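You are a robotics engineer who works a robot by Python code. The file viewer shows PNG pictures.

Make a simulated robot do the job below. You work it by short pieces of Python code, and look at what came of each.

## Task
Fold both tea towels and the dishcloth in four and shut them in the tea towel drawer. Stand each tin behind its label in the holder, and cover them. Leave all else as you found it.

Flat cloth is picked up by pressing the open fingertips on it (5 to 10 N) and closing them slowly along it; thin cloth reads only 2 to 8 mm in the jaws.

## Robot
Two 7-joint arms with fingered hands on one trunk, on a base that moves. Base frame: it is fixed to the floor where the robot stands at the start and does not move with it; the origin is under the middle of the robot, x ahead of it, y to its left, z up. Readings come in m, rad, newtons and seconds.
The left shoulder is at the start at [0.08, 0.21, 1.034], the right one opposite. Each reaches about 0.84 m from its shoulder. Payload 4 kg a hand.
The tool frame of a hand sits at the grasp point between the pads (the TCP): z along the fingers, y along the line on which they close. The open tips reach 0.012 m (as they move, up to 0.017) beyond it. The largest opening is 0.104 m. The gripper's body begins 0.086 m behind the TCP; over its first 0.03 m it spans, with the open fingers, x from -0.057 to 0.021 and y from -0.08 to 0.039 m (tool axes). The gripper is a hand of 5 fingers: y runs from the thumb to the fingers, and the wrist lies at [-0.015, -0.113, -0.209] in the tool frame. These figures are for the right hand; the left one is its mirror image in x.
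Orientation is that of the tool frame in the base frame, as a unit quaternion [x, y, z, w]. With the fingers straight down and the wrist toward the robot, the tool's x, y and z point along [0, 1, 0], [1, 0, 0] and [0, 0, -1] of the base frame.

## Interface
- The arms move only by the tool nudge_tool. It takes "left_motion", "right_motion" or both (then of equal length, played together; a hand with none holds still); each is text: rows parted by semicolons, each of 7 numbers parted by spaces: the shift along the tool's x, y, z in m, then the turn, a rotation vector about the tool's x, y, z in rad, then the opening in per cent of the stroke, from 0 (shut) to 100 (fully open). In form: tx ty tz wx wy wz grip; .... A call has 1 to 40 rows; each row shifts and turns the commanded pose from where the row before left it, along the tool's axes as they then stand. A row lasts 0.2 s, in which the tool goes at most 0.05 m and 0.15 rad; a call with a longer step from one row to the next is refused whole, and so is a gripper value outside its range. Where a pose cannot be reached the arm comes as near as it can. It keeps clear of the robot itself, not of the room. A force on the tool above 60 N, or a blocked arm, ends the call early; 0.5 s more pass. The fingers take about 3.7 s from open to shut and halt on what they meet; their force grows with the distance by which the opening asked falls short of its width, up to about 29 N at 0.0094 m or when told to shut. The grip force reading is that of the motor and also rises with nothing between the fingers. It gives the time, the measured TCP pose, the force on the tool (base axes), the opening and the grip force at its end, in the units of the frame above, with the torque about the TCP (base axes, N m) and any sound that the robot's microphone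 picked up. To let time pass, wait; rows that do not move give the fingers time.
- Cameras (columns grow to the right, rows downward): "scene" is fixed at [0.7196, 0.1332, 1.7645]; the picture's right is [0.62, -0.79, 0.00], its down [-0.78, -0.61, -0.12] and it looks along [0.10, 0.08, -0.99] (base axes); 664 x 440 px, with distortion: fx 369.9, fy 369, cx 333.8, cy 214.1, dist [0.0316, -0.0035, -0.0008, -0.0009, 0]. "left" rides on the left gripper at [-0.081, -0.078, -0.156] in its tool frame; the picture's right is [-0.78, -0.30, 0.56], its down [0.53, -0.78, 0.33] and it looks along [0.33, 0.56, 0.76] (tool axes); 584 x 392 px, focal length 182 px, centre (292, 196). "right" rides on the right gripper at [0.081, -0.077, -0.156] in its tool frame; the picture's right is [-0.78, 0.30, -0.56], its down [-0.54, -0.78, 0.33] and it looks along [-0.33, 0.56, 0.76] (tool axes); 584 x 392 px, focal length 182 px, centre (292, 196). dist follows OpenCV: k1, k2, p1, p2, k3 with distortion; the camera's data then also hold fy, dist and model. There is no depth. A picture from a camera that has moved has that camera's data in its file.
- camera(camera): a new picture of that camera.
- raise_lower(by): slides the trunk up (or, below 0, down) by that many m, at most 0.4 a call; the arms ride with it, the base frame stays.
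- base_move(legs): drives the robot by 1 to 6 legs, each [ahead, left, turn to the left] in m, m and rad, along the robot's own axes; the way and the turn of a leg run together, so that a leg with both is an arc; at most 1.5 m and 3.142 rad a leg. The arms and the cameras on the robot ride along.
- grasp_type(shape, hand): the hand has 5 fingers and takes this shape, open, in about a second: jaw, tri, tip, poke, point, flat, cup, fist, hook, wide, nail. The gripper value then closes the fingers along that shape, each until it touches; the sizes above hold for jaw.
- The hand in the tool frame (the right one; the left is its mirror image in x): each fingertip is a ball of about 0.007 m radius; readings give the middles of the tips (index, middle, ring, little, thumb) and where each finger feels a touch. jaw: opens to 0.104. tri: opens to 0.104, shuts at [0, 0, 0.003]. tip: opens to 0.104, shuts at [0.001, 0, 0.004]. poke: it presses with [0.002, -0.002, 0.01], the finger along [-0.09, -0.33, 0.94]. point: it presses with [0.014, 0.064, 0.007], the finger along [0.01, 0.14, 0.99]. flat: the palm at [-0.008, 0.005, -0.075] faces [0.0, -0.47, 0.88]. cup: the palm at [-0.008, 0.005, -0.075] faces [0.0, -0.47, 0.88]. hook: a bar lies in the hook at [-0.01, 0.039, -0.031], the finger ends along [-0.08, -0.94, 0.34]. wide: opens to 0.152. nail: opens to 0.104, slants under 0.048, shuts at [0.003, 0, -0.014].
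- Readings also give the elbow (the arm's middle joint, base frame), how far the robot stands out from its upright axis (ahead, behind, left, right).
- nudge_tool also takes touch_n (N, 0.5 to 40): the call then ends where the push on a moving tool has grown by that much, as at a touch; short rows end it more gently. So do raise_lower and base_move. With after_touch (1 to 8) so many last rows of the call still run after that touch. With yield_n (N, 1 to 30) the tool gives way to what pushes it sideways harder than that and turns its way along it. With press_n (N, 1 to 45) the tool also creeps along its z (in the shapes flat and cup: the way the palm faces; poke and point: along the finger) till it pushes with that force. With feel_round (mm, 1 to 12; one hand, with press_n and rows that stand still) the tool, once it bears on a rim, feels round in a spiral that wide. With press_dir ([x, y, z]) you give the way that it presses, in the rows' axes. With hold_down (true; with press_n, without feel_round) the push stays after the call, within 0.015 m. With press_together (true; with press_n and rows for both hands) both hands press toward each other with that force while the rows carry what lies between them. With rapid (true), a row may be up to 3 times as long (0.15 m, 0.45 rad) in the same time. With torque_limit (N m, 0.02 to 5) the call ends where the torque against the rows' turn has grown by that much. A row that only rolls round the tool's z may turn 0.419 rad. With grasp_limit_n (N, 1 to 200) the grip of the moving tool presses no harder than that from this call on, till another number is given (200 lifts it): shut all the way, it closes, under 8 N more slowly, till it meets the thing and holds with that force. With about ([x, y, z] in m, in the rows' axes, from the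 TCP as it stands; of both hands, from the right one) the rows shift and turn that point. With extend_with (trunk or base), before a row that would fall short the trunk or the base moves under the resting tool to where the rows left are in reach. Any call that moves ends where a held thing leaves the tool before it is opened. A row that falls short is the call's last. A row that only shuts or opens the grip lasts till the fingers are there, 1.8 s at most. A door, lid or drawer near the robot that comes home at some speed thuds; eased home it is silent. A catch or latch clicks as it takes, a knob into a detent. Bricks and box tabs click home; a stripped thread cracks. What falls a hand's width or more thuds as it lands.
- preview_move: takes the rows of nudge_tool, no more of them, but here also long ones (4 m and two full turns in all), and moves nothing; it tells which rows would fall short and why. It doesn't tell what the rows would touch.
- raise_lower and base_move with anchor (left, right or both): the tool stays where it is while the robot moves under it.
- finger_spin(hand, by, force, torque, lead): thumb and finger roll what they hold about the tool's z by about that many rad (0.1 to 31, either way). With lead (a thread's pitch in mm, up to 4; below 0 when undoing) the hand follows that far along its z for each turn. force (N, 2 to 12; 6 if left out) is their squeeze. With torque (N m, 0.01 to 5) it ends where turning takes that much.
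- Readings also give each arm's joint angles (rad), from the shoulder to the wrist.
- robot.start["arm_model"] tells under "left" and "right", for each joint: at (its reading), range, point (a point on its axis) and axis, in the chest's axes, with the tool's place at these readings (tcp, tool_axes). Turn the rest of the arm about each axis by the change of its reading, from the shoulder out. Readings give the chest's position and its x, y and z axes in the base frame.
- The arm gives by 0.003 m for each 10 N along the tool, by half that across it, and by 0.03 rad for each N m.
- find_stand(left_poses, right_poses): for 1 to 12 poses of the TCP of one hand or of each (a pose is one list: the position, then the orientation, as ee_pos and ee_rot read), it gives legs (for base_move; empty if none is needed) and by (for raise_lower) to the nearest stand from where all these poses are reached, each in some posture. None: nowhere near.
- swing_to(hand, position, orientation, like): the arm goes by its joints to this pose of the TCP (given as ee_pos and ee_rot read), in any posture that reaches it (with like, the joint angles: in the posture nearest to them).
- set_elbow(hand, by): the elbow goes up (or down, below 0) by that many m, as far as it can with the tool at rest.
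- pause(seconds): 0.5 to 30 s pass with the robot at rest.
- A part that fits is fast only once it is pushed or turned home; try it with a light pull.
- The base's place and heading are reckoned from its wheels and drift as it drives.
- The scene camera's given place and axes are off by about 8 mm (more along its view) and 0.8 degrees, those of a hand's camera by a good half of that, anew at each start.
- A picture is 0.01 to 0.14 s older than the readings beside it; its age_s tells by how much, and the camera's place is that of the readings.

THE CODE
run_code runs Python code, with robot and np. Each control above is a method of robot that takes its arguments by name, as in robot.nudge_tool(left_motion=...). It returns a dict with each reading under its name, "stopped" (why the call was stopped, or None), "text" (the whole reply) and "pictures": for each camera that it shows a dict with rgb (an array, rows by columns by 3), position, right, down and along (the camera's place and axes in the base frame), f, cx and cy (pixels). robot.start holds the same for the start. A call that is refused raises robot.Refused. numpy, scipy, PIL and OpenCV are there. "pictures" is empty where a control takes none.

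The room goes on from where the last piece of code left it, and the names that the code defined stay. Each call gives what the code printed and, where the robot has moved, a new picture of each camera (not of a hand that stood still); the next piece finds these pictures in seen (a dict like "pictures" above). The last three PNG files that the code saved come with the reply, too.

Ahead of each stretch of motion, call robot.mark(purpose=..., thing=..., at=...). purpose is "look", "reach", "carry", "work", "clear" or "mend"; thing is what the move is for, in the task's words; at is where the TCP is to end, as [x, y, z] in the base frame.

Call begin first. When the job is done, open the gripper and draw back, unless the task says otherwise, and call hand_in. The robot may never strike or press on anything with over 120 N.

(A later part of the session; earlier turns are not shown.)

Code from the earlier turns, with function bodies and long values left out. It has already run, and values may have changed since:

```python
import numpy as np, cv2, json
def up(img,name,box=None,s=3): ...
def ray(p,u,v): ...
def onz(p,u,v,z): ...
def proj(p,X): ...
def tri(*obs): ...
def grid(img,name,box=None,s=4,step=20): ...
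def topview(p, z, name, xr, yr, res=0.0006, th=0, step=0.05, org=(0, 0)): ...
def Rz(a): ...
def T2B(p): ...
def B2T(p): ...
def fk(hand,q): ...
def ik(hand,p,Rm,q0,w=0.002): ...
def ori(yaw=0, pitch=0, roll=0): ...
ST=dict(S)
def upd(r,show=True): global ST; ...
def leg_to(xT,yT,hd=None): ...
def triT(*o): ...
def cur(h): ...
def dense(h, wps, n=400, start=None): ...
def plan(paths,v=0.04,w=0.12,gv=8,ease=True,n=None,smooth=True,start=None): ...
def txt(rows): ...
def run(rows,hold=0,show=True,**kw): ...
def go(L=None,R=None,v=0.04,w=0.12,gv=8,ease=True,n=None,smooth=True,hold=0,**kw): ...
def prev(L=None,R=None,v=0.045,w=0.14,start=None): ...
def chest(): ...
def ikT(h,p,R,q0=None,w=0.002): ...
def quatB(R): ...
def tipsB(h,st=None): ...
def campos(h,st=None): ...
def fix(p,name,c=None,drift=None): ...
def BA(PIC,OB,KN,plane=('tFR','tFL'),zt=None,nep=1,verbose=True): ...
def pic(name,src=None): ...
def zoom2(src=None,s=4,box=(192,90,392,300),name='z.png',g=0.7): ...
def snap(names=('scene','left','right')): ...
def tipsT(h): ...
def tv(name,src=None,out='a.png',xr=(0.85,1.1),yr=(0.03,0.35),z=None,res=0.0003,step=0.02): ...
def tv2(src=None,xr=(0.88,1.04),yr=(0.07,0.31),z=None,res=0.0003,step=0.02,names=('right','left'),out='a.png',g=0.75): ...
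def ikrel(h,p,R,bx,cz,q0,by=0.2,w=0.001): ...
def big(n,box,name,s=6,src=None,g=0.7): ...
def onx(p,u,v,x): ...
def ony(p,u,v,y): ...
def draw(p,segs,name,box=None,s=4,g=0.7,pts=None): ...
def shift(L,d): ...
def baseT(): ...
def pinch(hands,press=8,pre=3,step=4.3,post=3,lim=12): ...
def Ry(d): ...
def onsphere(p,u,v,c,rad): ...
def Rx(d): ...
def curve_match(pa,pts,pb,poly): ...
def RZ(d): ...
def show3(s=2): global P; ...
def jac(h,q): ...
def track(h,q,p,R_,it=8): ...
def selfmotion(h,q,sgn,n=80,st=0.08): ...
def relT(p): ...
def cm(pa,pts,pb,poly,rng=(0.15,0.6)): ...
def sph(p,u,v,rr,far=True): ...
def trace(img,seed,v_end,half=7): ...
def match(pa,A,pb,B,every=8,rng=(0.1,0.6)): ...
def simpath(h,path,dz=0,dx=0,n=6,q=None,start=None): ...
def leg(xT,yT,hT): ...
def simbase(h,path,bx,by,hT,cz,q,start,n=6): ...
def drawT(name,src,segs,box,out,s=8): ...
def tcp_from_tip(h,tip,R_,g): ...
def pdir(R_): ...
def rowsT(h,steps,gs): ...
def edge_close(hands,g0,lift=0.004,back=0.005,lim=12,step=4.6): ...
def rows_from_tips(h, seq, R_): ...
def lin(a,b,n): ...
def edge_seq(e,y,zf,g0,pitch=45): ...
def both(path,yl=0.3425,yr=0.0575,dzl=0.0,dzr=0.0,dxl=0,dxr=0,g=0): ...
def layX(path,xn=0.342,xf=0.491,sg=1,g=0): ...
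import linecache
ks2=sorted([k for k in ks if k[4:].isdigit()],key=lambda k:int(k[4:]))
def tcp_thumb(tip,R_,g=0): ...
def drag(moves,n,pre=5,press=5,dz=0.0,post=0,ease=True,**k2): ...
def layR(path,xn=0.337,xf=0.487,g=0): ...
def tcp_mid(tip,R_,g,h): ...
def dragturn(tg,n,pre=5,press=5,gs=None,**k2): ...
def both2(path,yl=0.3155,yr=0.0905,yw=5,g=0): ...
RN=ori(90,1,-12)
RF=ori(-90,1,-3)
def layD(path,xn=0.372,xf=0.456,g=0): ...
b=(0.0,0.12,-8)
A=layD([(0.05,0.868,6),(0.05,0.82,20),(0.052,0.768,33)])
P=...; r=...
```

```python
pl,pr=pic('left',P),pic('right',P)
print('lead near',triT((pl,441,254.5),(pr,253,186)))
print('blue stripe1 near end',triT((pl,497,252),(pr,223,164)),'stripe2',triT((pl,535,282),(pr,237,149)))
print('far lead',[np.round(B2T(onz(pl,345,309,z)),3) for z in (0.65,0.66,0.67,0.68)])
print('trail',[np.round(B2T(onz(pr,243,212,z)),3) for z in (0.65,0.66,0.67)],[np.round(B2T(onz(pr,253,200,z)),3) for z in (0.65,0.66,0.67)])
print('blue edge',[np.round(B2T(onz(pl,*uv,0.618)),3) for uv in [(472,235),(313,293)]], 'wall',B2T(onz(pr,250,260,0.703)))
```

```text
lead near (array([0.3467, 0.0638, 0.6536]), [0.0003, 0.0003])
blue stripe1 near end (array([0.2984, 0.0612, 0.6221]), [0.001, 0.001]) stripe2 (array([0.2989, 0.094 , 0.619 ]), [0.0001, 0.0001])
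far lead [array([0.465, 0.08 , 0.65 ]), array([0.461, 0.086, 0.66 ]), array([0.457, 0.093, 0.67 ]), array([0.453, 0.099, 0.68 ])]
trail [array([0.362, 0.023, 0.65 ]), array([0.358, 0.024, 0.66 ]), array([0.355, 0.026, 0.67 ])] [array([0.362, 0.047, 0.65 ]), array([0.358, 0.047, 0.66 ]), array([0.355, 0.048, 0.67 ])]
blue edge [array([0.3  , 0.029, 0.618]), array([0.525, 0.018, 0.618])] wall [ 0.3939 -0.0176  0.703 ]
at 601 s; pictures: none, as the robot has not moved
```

```python
A=layD([(0.042,0.748,35),(0.044,0.737,35),(0.064,0.734,35),(0.092,0.727,35),(0.121,0.704,34),(0.146,0.672,33),(0.162,0.649,32)])
r=prev(**A)
if 'fall short' not in r['text']:
    robot.mark(purpose='carry',thing='dishcloth into the drawer',at=T2B([0.456,0.162,0.649]).tolist())
    r=go(**A,v=0.013,w=0.08)
    P=snap()
    tv('right',P,'/tmp/a.png',xr=(0.28,0.56),yr=(-0.02,0.26),z=0.628,res=0.00035)
    big('right',(170,110,420,392),'/tmp/c.png',s=3,src=P)
    big('left',(200,100,484,332),'/tmp/b.png',s=3,src=P)
```

```text
every row is in reach
left fingertips at the last pose, as now bent (base frame): [[0.434, 0.189, 0.652], [0.451, 0.191, 0.65], [0.468, 0.198, 0.65], [0.483, 0.204, 0.661], [0.437, 0.204, 0.645]]
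right fingertips at the last pose, as now bent (base frame): [[0.35, 0.201, 0.639], [0.365, 0.204, 0.641], [0.382, 0.206, 0.65], [0.393, 0.216, 0.661], [0.356, 0.189, 0.65]]
t 604.9 stopped None
  left T [0.4559 0.1623 0.6483] F [-1.4  1.9  0.6] gap 0.0072 gf 12.5 elb [0.19 0.35 0.83] q [ 0.44  0.34 -0.25  0.95  1.29 -1.6  -1.84]
  right T [0.3718 0.1626 0.6483] F [0.7 1.2 2.4] gap 0.0075 gf 12.0 elb [ 0.3  -0.12  0.95] q [-0.14  0.98 -1.68  1.27  0.86 -1.18 -0.27]
  >> ["left joints allow a turn about the tool's z of: [1.396, -1.745]", "right joints allow a turn about the tool's z of: [1.745, -1.222]"]
at 605 s; pictures: scene, right, left, a.png, c.png, b.png
```

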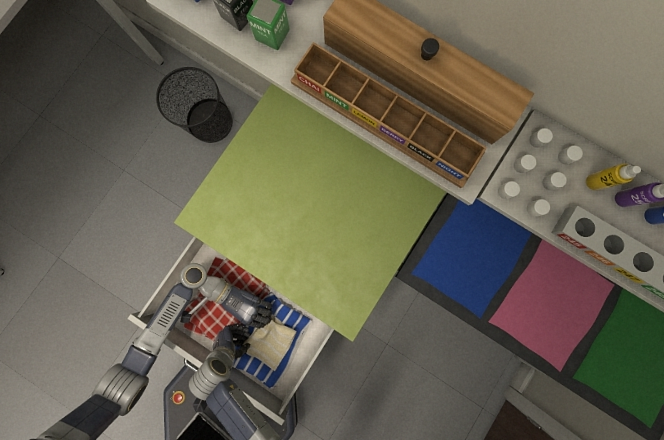

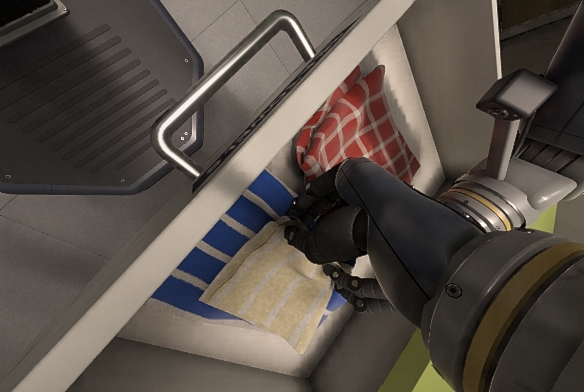

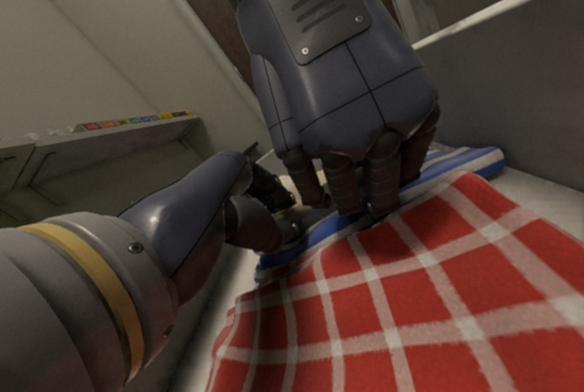

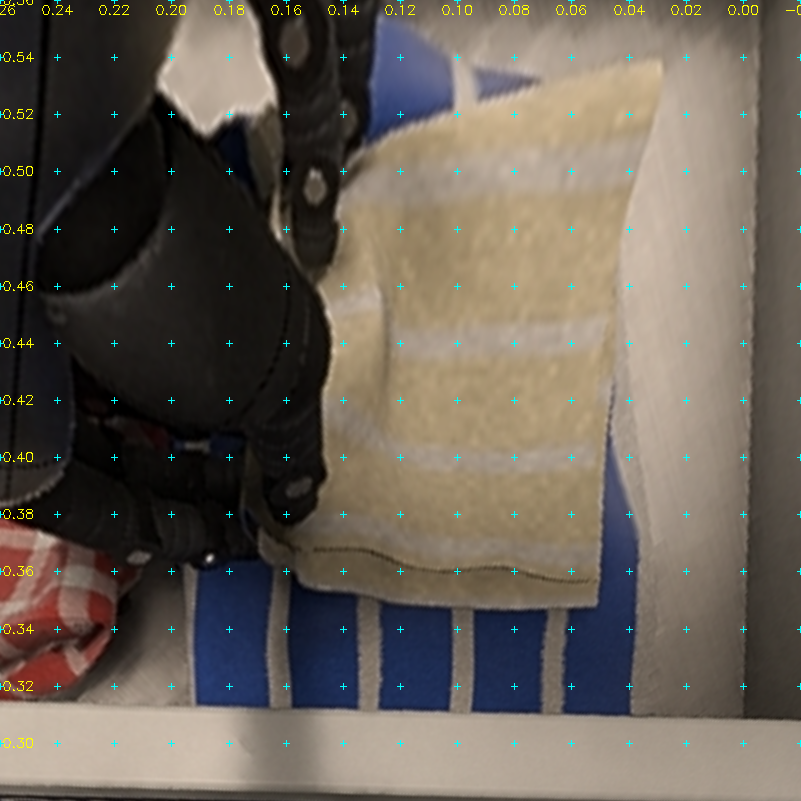

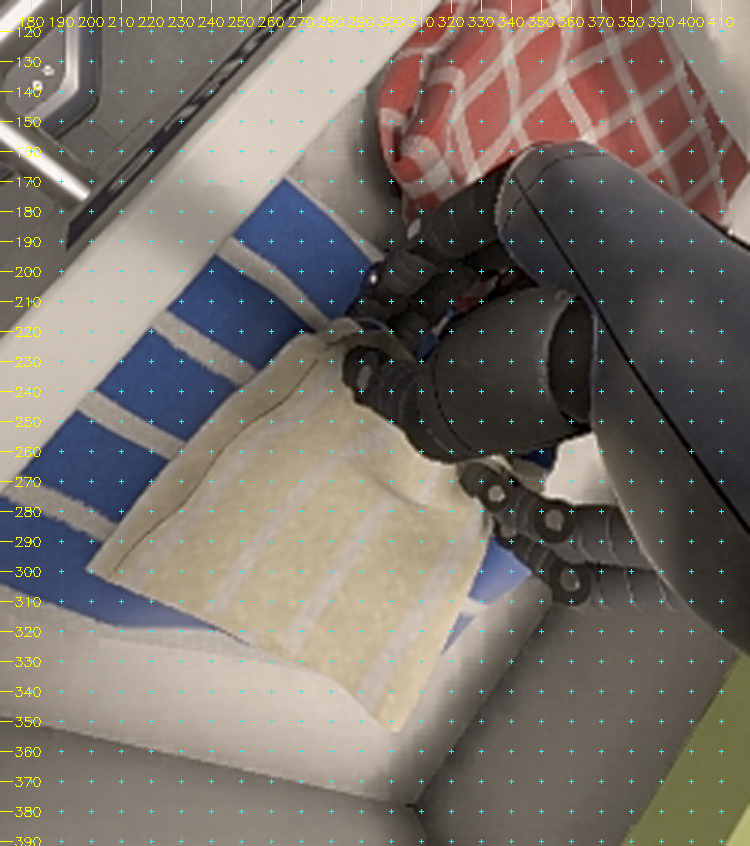

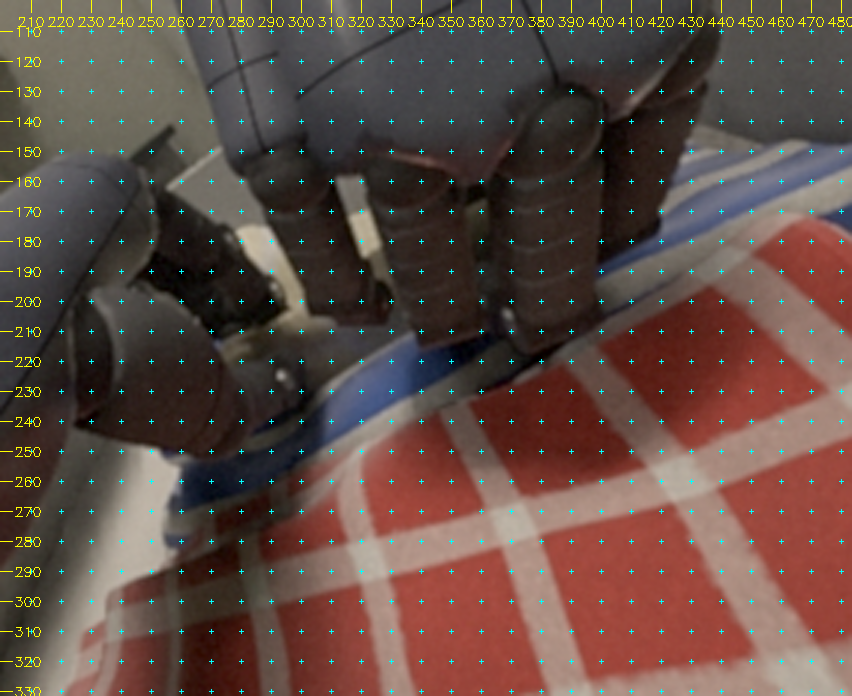

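```python
robot.mark(purpose='clear',thing='dishcloth',at=T2B([0.47,0.30,0.82]).tolist())
r=go(**layD([(0.164,0.655,32)],g=24),gv=5,ease=False,hold=1)
A=layD([(0.183,0.676,31),(0.21,0.73,24)],g=24)
A['L'].append(((0.47,0.30,0.82),ori(-65,12),24));A['R'].append(((0.38,0.14,0.82),ori(65,-5),24))
r=prev(**A)
if 'fall short' not in r['text']:
    r=go(**A,v=0.028)
    P=snap()
    tv('scene',P,'/tmp/a.png',xr=(0.26,0.60),yr=(-0.04,0.46),z=0.63,res=0.0005)
    big('left',(290,60,500,260),'/tmp/b.png',s=4,src=P)
    big('right',(130,160,340,360),'/tmp/c.png',s=4,src=P)
```

```text
t 606.3 stopped None
  left T [0.4559 0.1636 0.6547] F [-0.7  0.2 -0.2] gap 0.0241 gf 0.1 elb [0.19 0.35 0.83] q [ 0.44  0.34 -0.25  0.98  1.28 -1.61 -1.82]
  right T [0.3718 0.1628 0.6548] F [-1.2  1.1  0.4] gap 0.0238 gf 0.1 elb [ 0.3  -0.12  0.95] q [-0.14  0.99 -1.66  1.28  0.87 -1.19 -0.27]
  >> ["left joints allow a turn about the tool's z of: [1.571, -1.745]", "right joints allow a turn about the tool's z of: [1.745, -1.222]"]
every row is in reach
left fingertips at the last pose, as now bent (base frame): [[0.446, 0.32, 0.821], [0.461, 0.328, 0.821], [0.476, 0.337, 0.825], [0.488, 0.345, 0.837], [0.432, 0.356, 0.814]]
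right fingertips at the last pose, as now bent (base frame): [[0.367, 0.193, 0.815], [0.383, 0.187, 0.815], [0.399, 0.183, 0.819], [0.414, 0.18, 0.83], [0.359, 0.155, 0.819]]
t 609.3 stopped None
  left T [0.4695 0.299  0.8201] F [-1.6  1.4  0. ] gap 0.0243 gf 0.1 elb [0.18 0.37 0.83] q [ 0.7   0.37 -0.2   1.76  0.98 -1.85 -1.08]
  right T [0.3797 0.1413 0.8201] F [1.5 1.6 1.1] gap 0.0238 gf 0.1 elb [ 0.27 -0.23  0.95] q [ 0.31  1.   -1.4   1.79  0.98 -1.28  0.09]
  >> ["left joints allow a turn about the tool's z of: [2.618, -2.269]", "right joints allow a turn about the tool's z of: [2.793, -2.967]"]
at 609 s; pictures: scene, right, left, a.png, b.png, c.png
```

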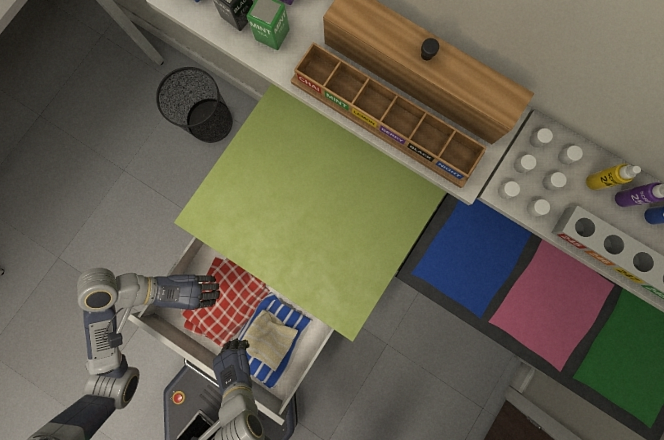

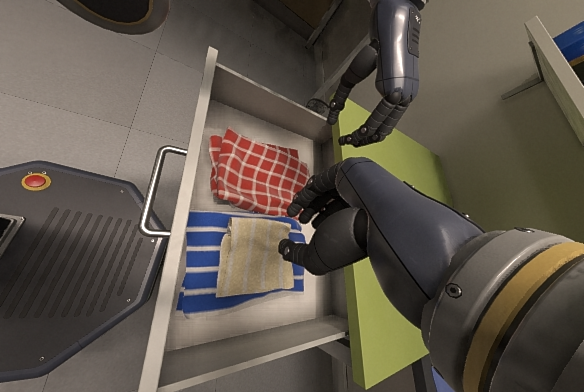

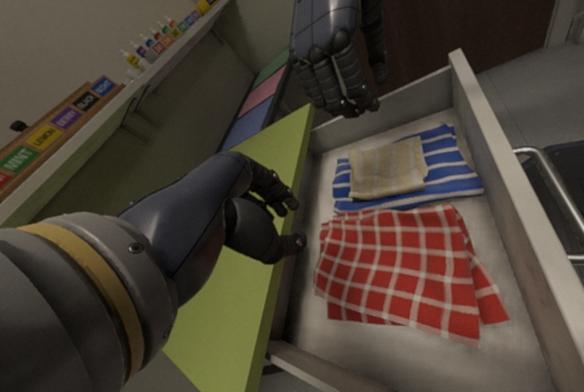

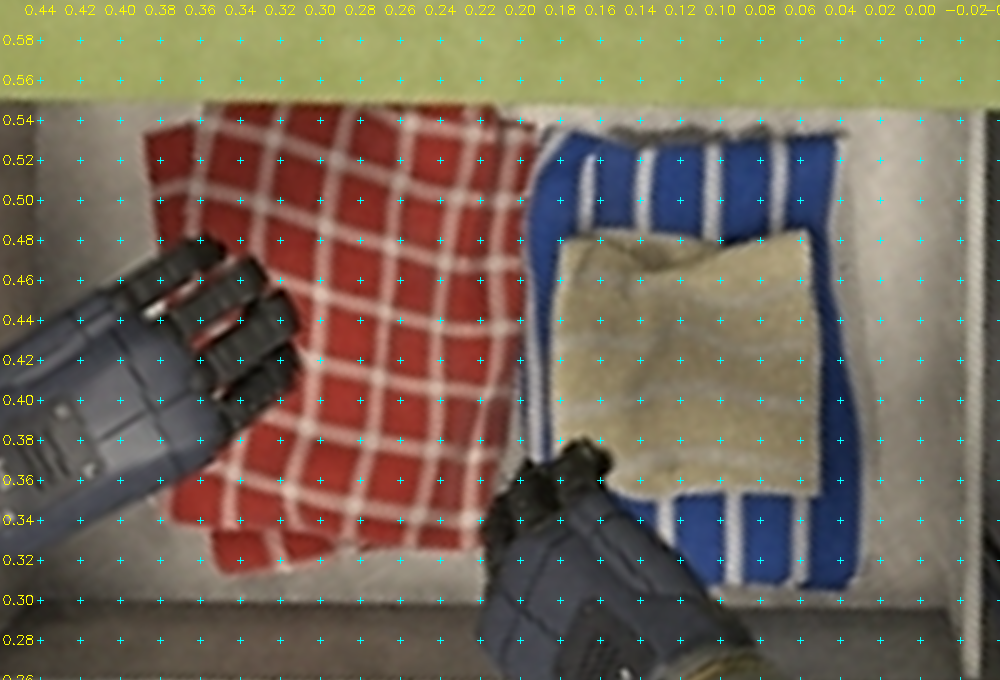

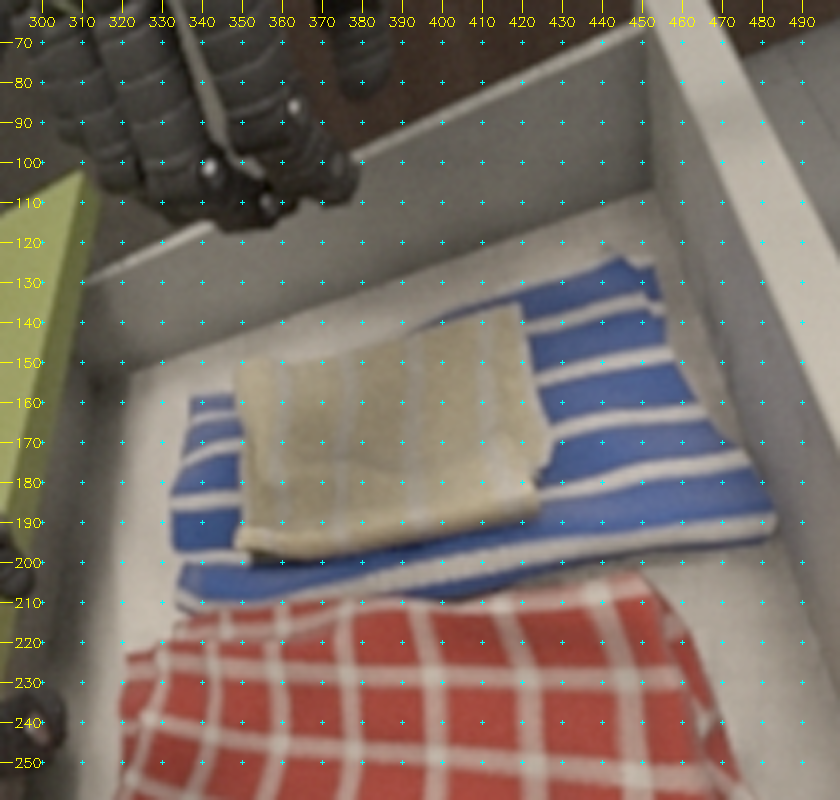

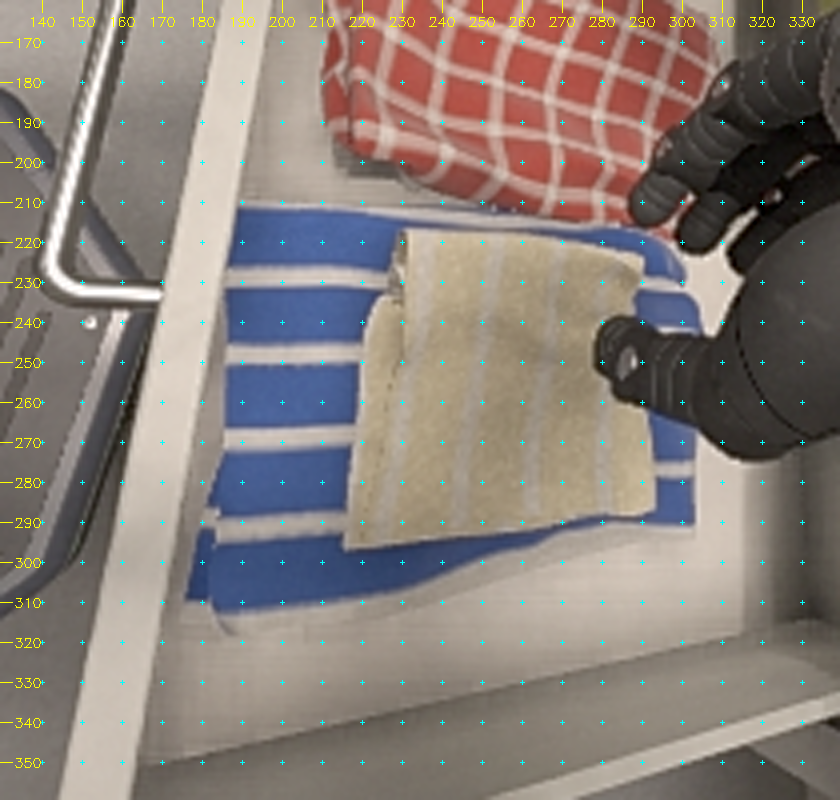

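```python
tv('left',P,'/tmp/a.png',xr=(0.28,0.60),yr=(0.17,0.46),z=0.616,res=0.00035)
tv('right',P,'/tmp/b.png',xr=(0.28,0.60),yr=(0.17,0.46),z=0.616,res=0.00035)
pl,pr=pic('left',P),pic('right',P)
big('left',(300,190,520,350),'/tmp/c.png',s=4,src=P)
```

```text
at 609 s; pictures: a.png, b.png, c.png
```

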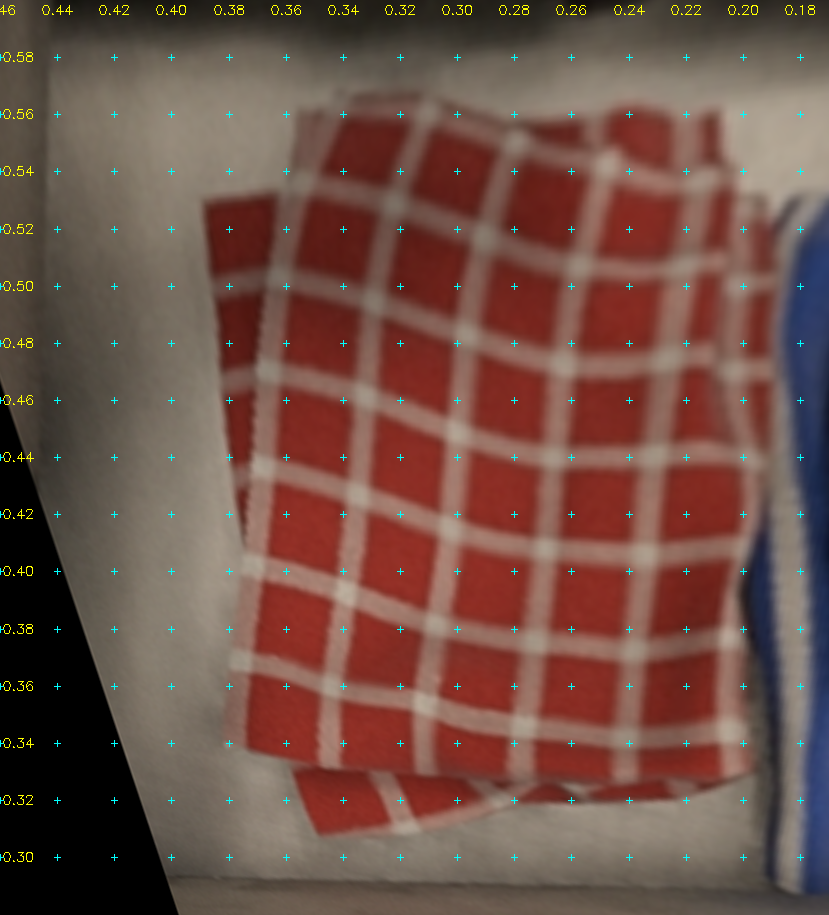

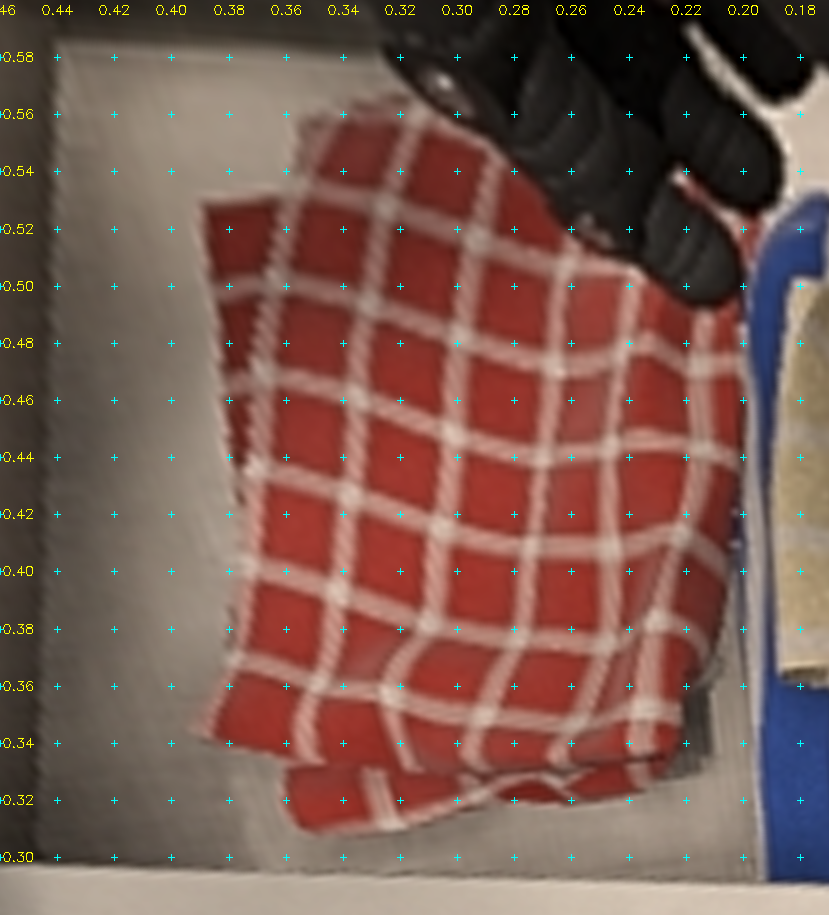

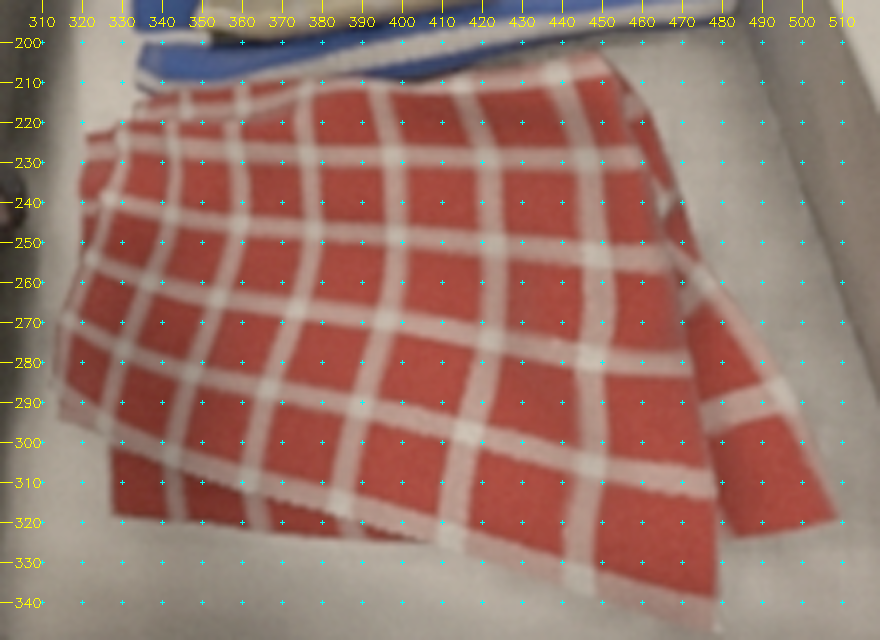

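```python
RS=ori(-90,-20,8)
def tcp_idx(tip,R_,g,h): return np.array(tip)-R_@np.array([0.006*(-1 if h=='left' else 1),0.007+0.052*g/100,0.004])
p1=tcp_idx((0.354,0.3735,0.624),RS,15,'left');print(p1)
Lp=[((0.39,0.365,0.76),ori(-82,-8,4),18),(p1+[0,0,0.04],RS,15),(p1,RS,15),(p1+[-0.028,0,0],RS,15)]
r=prev(L=Lp);print(np.round(simpath('left',Lp),2))
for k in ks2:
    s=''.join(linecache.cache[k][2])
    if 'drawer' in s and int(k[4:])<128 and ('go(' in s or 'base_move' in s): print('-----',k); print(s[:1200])
```

```text
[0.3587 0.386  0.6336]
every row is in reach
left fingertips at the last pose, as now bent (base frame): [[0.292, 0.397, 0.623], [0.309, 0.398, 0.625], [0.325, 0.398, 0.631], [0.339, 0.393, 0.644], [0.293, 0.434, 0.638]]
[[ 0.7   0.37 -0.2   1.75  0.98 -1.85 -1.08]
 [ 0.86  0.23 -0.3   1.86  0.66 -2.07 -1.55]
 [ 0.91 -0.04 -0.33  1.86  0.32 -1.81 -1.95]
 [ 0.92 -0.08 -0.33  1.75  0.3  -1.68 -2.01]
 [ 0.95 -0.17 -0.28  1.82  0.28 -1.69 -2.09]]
at 609 s; pictures: scene
```

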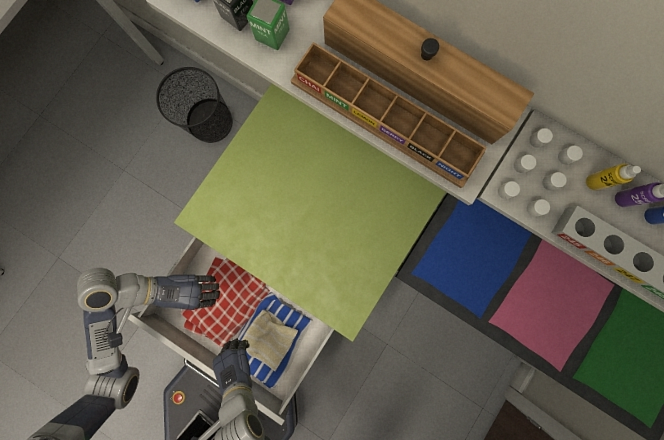

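```python
robot.mark(purpose='mend',thing='red tea towel: square up the layers',at=T2B([0.36,0.36,0.63]).tolist())
r=upd(robot.base_move(legs=[leg(-0.03,0.34,-6)])); print(baseT())
RA=ori(-96,-20);RB=ori(90,-20,-8)
pA=tcp_mid((0.510,0.377,0.665),RA,15,'left');pB=tcp_idx((0.354,0.3735,0.665),RB,15,'right')
Lp=[((0.49,0.44,0.79),ori(-80,-5),18),(pA+[0,0,0.04],RA,15),(pA,RA,15)]
Rp=[((0.355,0.36,0.78),ori(80,-13,-4),18),(pB+[0,0,0.04],RB,15),(pB,RB,15)]
r=prev(L=Lp,R=Rp);print(np.round(simpath('left',Lp),2),np.round(simpath('right',Rp),2))
if 'fall short' not in r['text']:
    r=go(L=Lp,R=Rp,v=0.028)
    print(tipsT('left'),tipsT('right'))
    P=snap()
    tv('left',P,'/tmp/a.png',xr=(0.28,0.60),yr=(0.17,0.46),z=0.616,res=0.00035)
```

```text
t 611.5 stopped None
  left T [0.4356 0.5373 0.8202] F [-1.1  1.1  0.1] gap 0.0243 gf 0.0 elb [0.15 0.6  0.83] q [ 0.7   0.37 -0.2   1.76  0.98 -1.85 -1.08]
  right T [0.351  0.3767 0.8202] F [0.2 1.3 0.2] gap 0.0238 gf 0.1 elb [0.25 0.01 0.95] q [ 0.31  1.   -1.4   1.79  0.98 -1.28  0.09]
(array([-0.029 ,  0.3428]), np.float64(-5.810428472617223))
every row is in reach
left fingertips at the last pose, as now bent (base frame): [[0.458, 0.417, 0.663], [0.475, 0.416, 0.663], [0.492, 0.414, 0.667], [0.506, 0.408, 0.677], [0.464, 0.453, 0.678]]
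right fingertips at the last pose, as now bent (base frame): [[0.319, 0.407, 0.664], [0.336, 0.409, 0.666], [0.352, 0.412, 0.672], [0.365, 0.418, 0.685], [0.327, 0.371, 0.678]]
[[ 0.7   0.37 -0.2   1.75  0.98 -1.85 -1.08]
 [ 0.38  0.64 -0.43  1.43  0.8  -1.76 -1.03]
 [ 0.17  0.73 -0.61  1.12  0.67 -1.62 -1.17]
 [ 0.16  0.7  -0.62  1.03  0.66 -1.52 -1.21]] [[ 0.3   1.   -1.39  1.79  0.98 -1.28  0.08]
 [ 0.26  1.03 -1.48  1.67  1.04 -1.28 -0.17]
 [ 0.18  1.   -1.6   1.53  0.95 -1.2  -0.31]
 [ 0.17  0.93 -1.65  1.45  0.91 -1.11 -0.34]]
t 614.6 stopped None
  left T [0.5005 0.3909 0.6741] F [-1.6 -0.7  2.2] gap 0.0162 gf 0.1 elb [0.25 0.56 0.88] q [ 0.16  0.7  -0.61  1.04  0.65 -1.53 -1.21]
  right T [0.3583 0.3603 0.6744] F [0.2 1.8 1.9] gap 0.0171 gf 0.1 elb [0.26 0.04 0.94] q [ 0.18  0.93 -1.64  1.46  0.9  -1.12 -0.34]
  >> ["left joints allow a turn about the tool's z of: [0.873, -1.047]", "right joints allow a turn about the tool's z of: [2.269, -0.873]"]
[[0.4935 0.3788 0.6662]
 [0.5101 0.3767 0.6651]
 [0.5267 0.3737 0.6683]
 [0.5409 0.3661 0.6797]
 [0.5025 0.406  0.6764]] [[0.354  0.3733 0.6646]
 [0.3712 0.3731 0.6671]
 [0.3874 0.3748 0.6736]
 [0.4001 0.3811 0.6857]
 [0.3575 0.3441 0.6771]]
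at 615 s; pictures: scene, right, left, a.png
```

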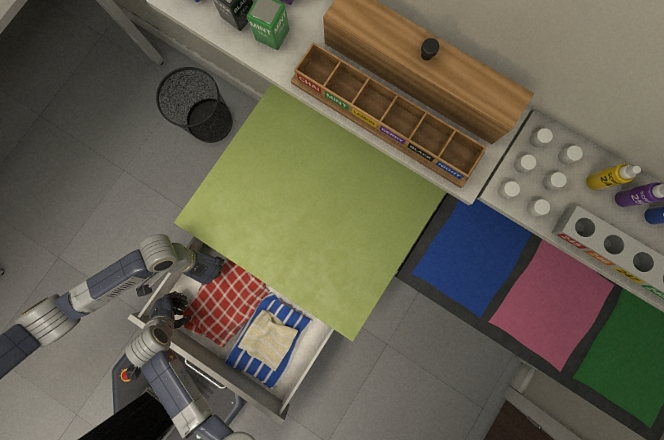

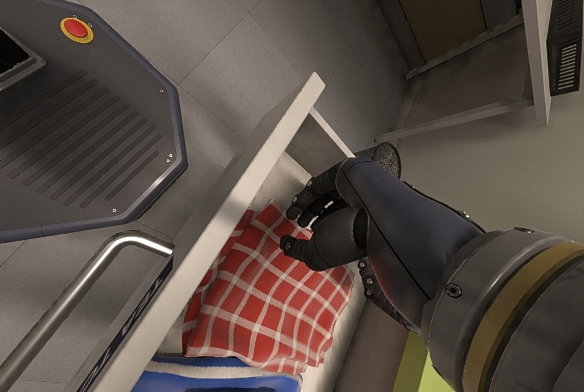

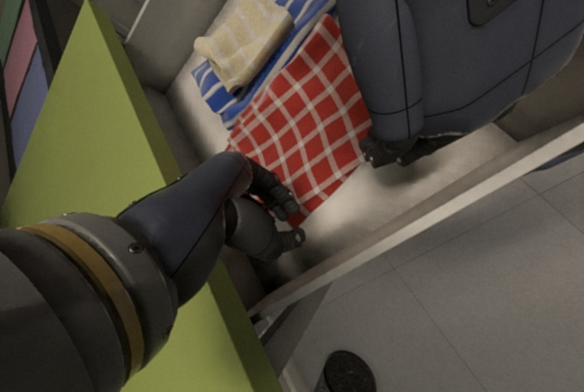

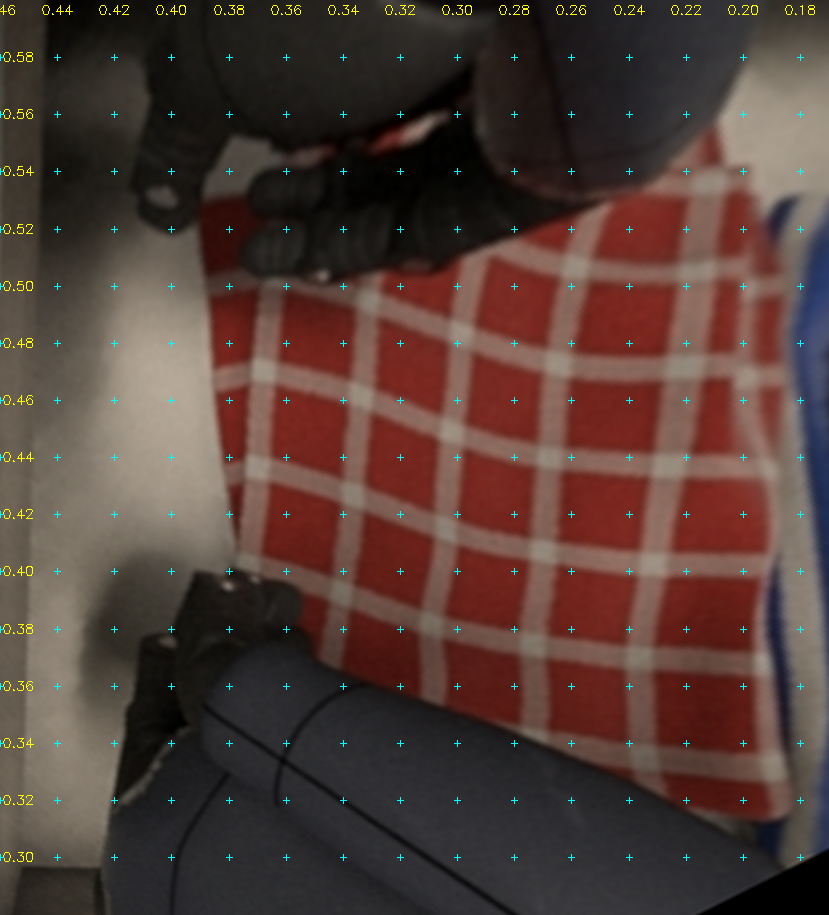

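```python
pA=tcp_mid((0.511,0.379,0.6225),RA,15,'left');pB=tcp_idx((0.353,0.3755,0.6235),RB,15,'right')
r=go(L=[(pA,RA,15)],R=[(pB,RB,15)],v=0.014)
r=upd(robot.nudge_tool(left_motion=rowsT('left',[[0,0,-0.0008]]*2+[[0,0,0]]*3,[15]*5),right_motion=rowsT('right',[[0,0,-0.0008]]*2+[[0,0,0]]*3,[15]*5),press_n=6,press_dir=pdir(cur('left')[1]),hold_down=True))
print(tipsT('left')[:2],tipsT('right')[:2])
if min(r['left_wrist_force'][2],r['right_wrist_force'][2])>4:
    r=drag({'right':(-0.027,-0.003)},5,pre=0,press=6)
    P=snap()
    tv('left',P,'/tmp/a.png',xr=(0.28,0.60),yr=(0.17,0.46),z=0.616,res=0.00035)
```

```text
t 616.1 stopped None
  left T [0.5009 0.3931 0.6309] F [-0.  -1.2  3.4] gap 0.0162 gf 0.1 elb [0.25 0.56 0.87] q [ 0.14  0.67 -0.61  0.92  0.65 -1.41 -1.27]
  right T [0.3577 0.3632 0.634 ] F [-0.3  0.6  3.5] gap 0.0171 gf 0.1 elb [0.25 0.05 0.92] q [ 0.15  0.86 -1.67  1.35  0.86 -1.03 -0.38]
  >> ["left joints allow a turn about the tool's z of: [0.698, -1.047]", "right joints allow a turn about the tool's z of: [2.269, -0.873]"]
t 617.6 stopped None
  left T [0.5016 0.3922 0.6295] F [-0.9 -0.1  6. ] gap 0.0158 gf 0.1 elb [0.25 0.56 0.87] q [ 0.14  0.68 -0.61  0.9   0.65 -1.4  -1.28]
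  right T [0.3575 0.3636 0.6319] F [-0.4  1.   5. ] gap 0.0154 gf 0.0 elb [0.25 0.05 0.92] q [ 0.15  0.86 -1.67  1.34  0.86 -1.02 -0.39]
[[0.495  0.3827 0.621 ]
 [0.5112 0.378  0.6206]] [[0.3522 0.3749 0.6224]
 [0.3703 0.3765 0.6245]]
t 619.1 stopped None
  left T [0.5013 0.3925 0.6306] F [-2.4 -0.5  7.4] gap 0.0151 gf 0.1 elb [0.25 0.56 0.87] q [ 0.14  0.68 -0.61  0.91  0.65 -1.4  -1.28]
  right T [0.3322 0.3608 0.632 ] F [3.7 1.6 6.4] gap 0.0158 gf 0.1 elb [0.24 0.04 0.91] q [ 0.2   0.82 -1.71  1.44  0.79 -1.04 -0.32]
right [[0.327  0.3727 0.6234]
 [0.345  0.3737 0.6247]
 [0.3314 0.3446 0.6347]]
at 619 s; pictures: scene, right, left, a.png
```

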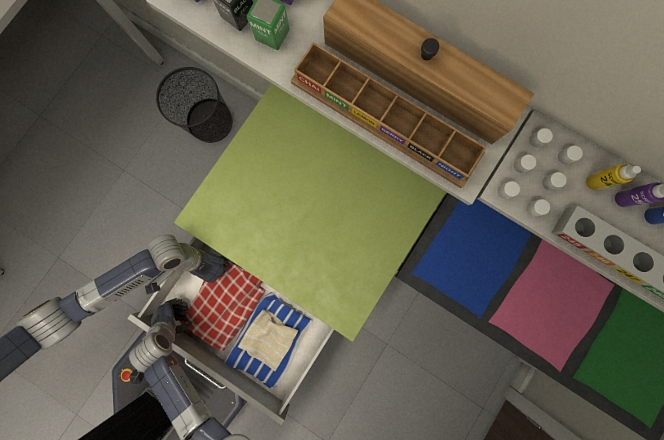

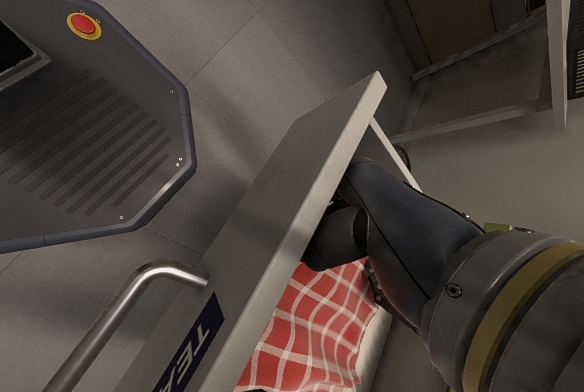

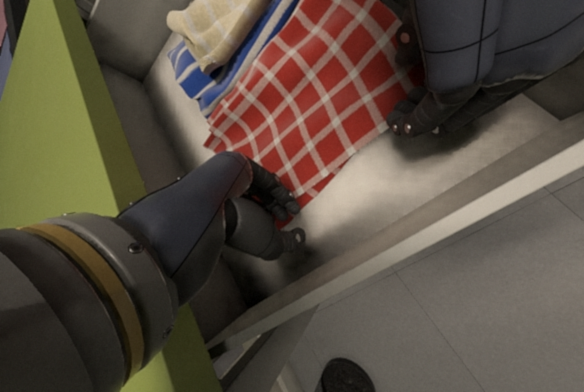

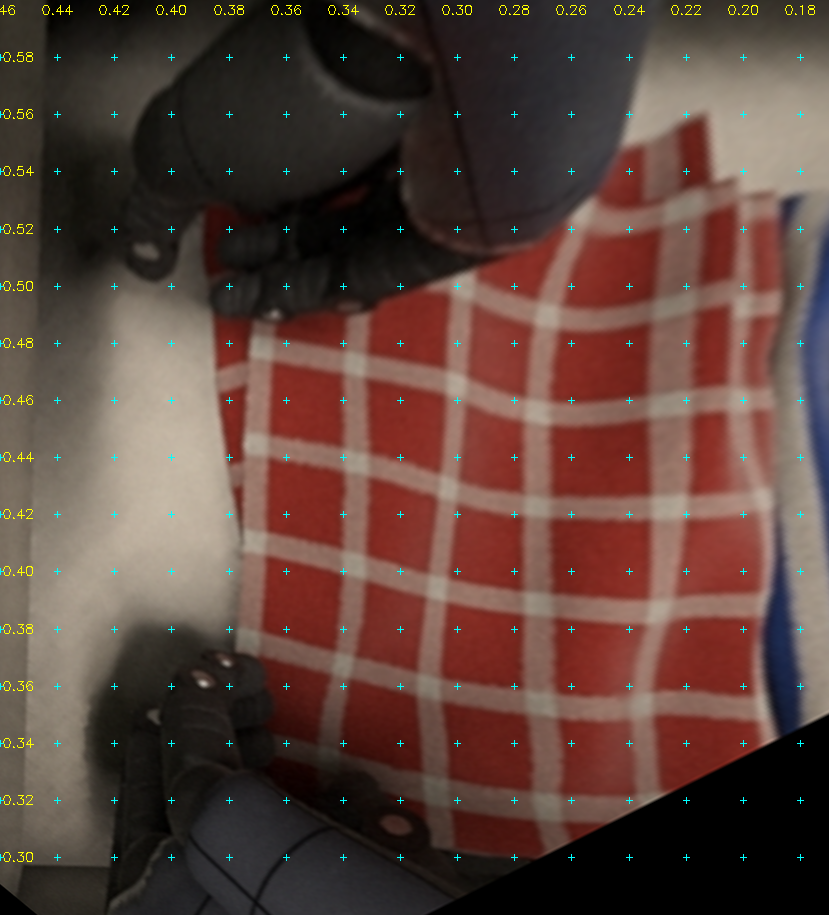

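```python
pL,RL_=cur('left');pR,RR_=cur('right')
robot.mark(purpose='clear',thing='red tea towel',at=T2B([0.48,0.45,0.82]).tolist())
Lp=[(pL+[-0.003,0.002,0.04],RL_,15),((0.492,0.40,0.76),ori(-88,-12),15),((0.48,0.45,0.82),ori(-65,0),15)]
Rp=[(pR+[0.004,0.0,0.04],RR_,15),((0.338,0.35,0.76),ori(85,-12,-3),10),((0.30,0.28,0.80),ori(62,-3),0)]
r=prev(L=Lp,R=Rp)
if 'fall short' not in r['text']:
    r=go(L=Lp,R=Rp,v=0.03)
    P=snap()
    tv('left',P,'/tmp/a.png',xr=(0.28,0.60),yr=(0.15,0.46),z=0.616,res=0.0004)
    tv('scene',P,'/tmp/b.png',xr=(0.26,0.60),yr=(-0.04,0.46),z=0.62,res=0.0005)
```

```text
every row is in reach
left fingertips at the last pose, as now bent (base frame): [[0.44, 0.475, 0.814], [0.455, 0.483, 0.814], [0.47, 0.492, 0.818], [0.484, 0.497, 0.83], [0.43, 0.505, 0.815]]
right fingertips at the last pose, as now bent (base frame): [[0.273, 0.32, 0.793], [0.289, 0.314, 0.793], [0.305, 0.309, 0.797], [0.32, 0.306, 0.808], [0.267, 0.29, 0.795]]
t 621.8 stopped None
  left T [0.4797 0.4507 0.8186] F [-0.3  0.9 -0.2] gap 0.0158 gf 0.0 elb [0.2  0.59 0.85] q [ 0.4   0.54 -0.33  1.64  0.76 -1.75 -0.82]
  right T [0.2986 0.2799 0.7981] F [1.1 2.6 0.2] gap 0.0 gf 3.4 elb [ 0.14 -0.07  0.91] q [ 0.87  0.82 -1.66  2.11  0.89 -1.28 -0.03]
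  >> ["left joints allow a turn about the tool's z of: [2.618, -4.363]", "right joints allow a turn about the tool's z of: [1.222, -3.491]"]
at 622 s; pictures: scene, right, left, a.png, b.png
```

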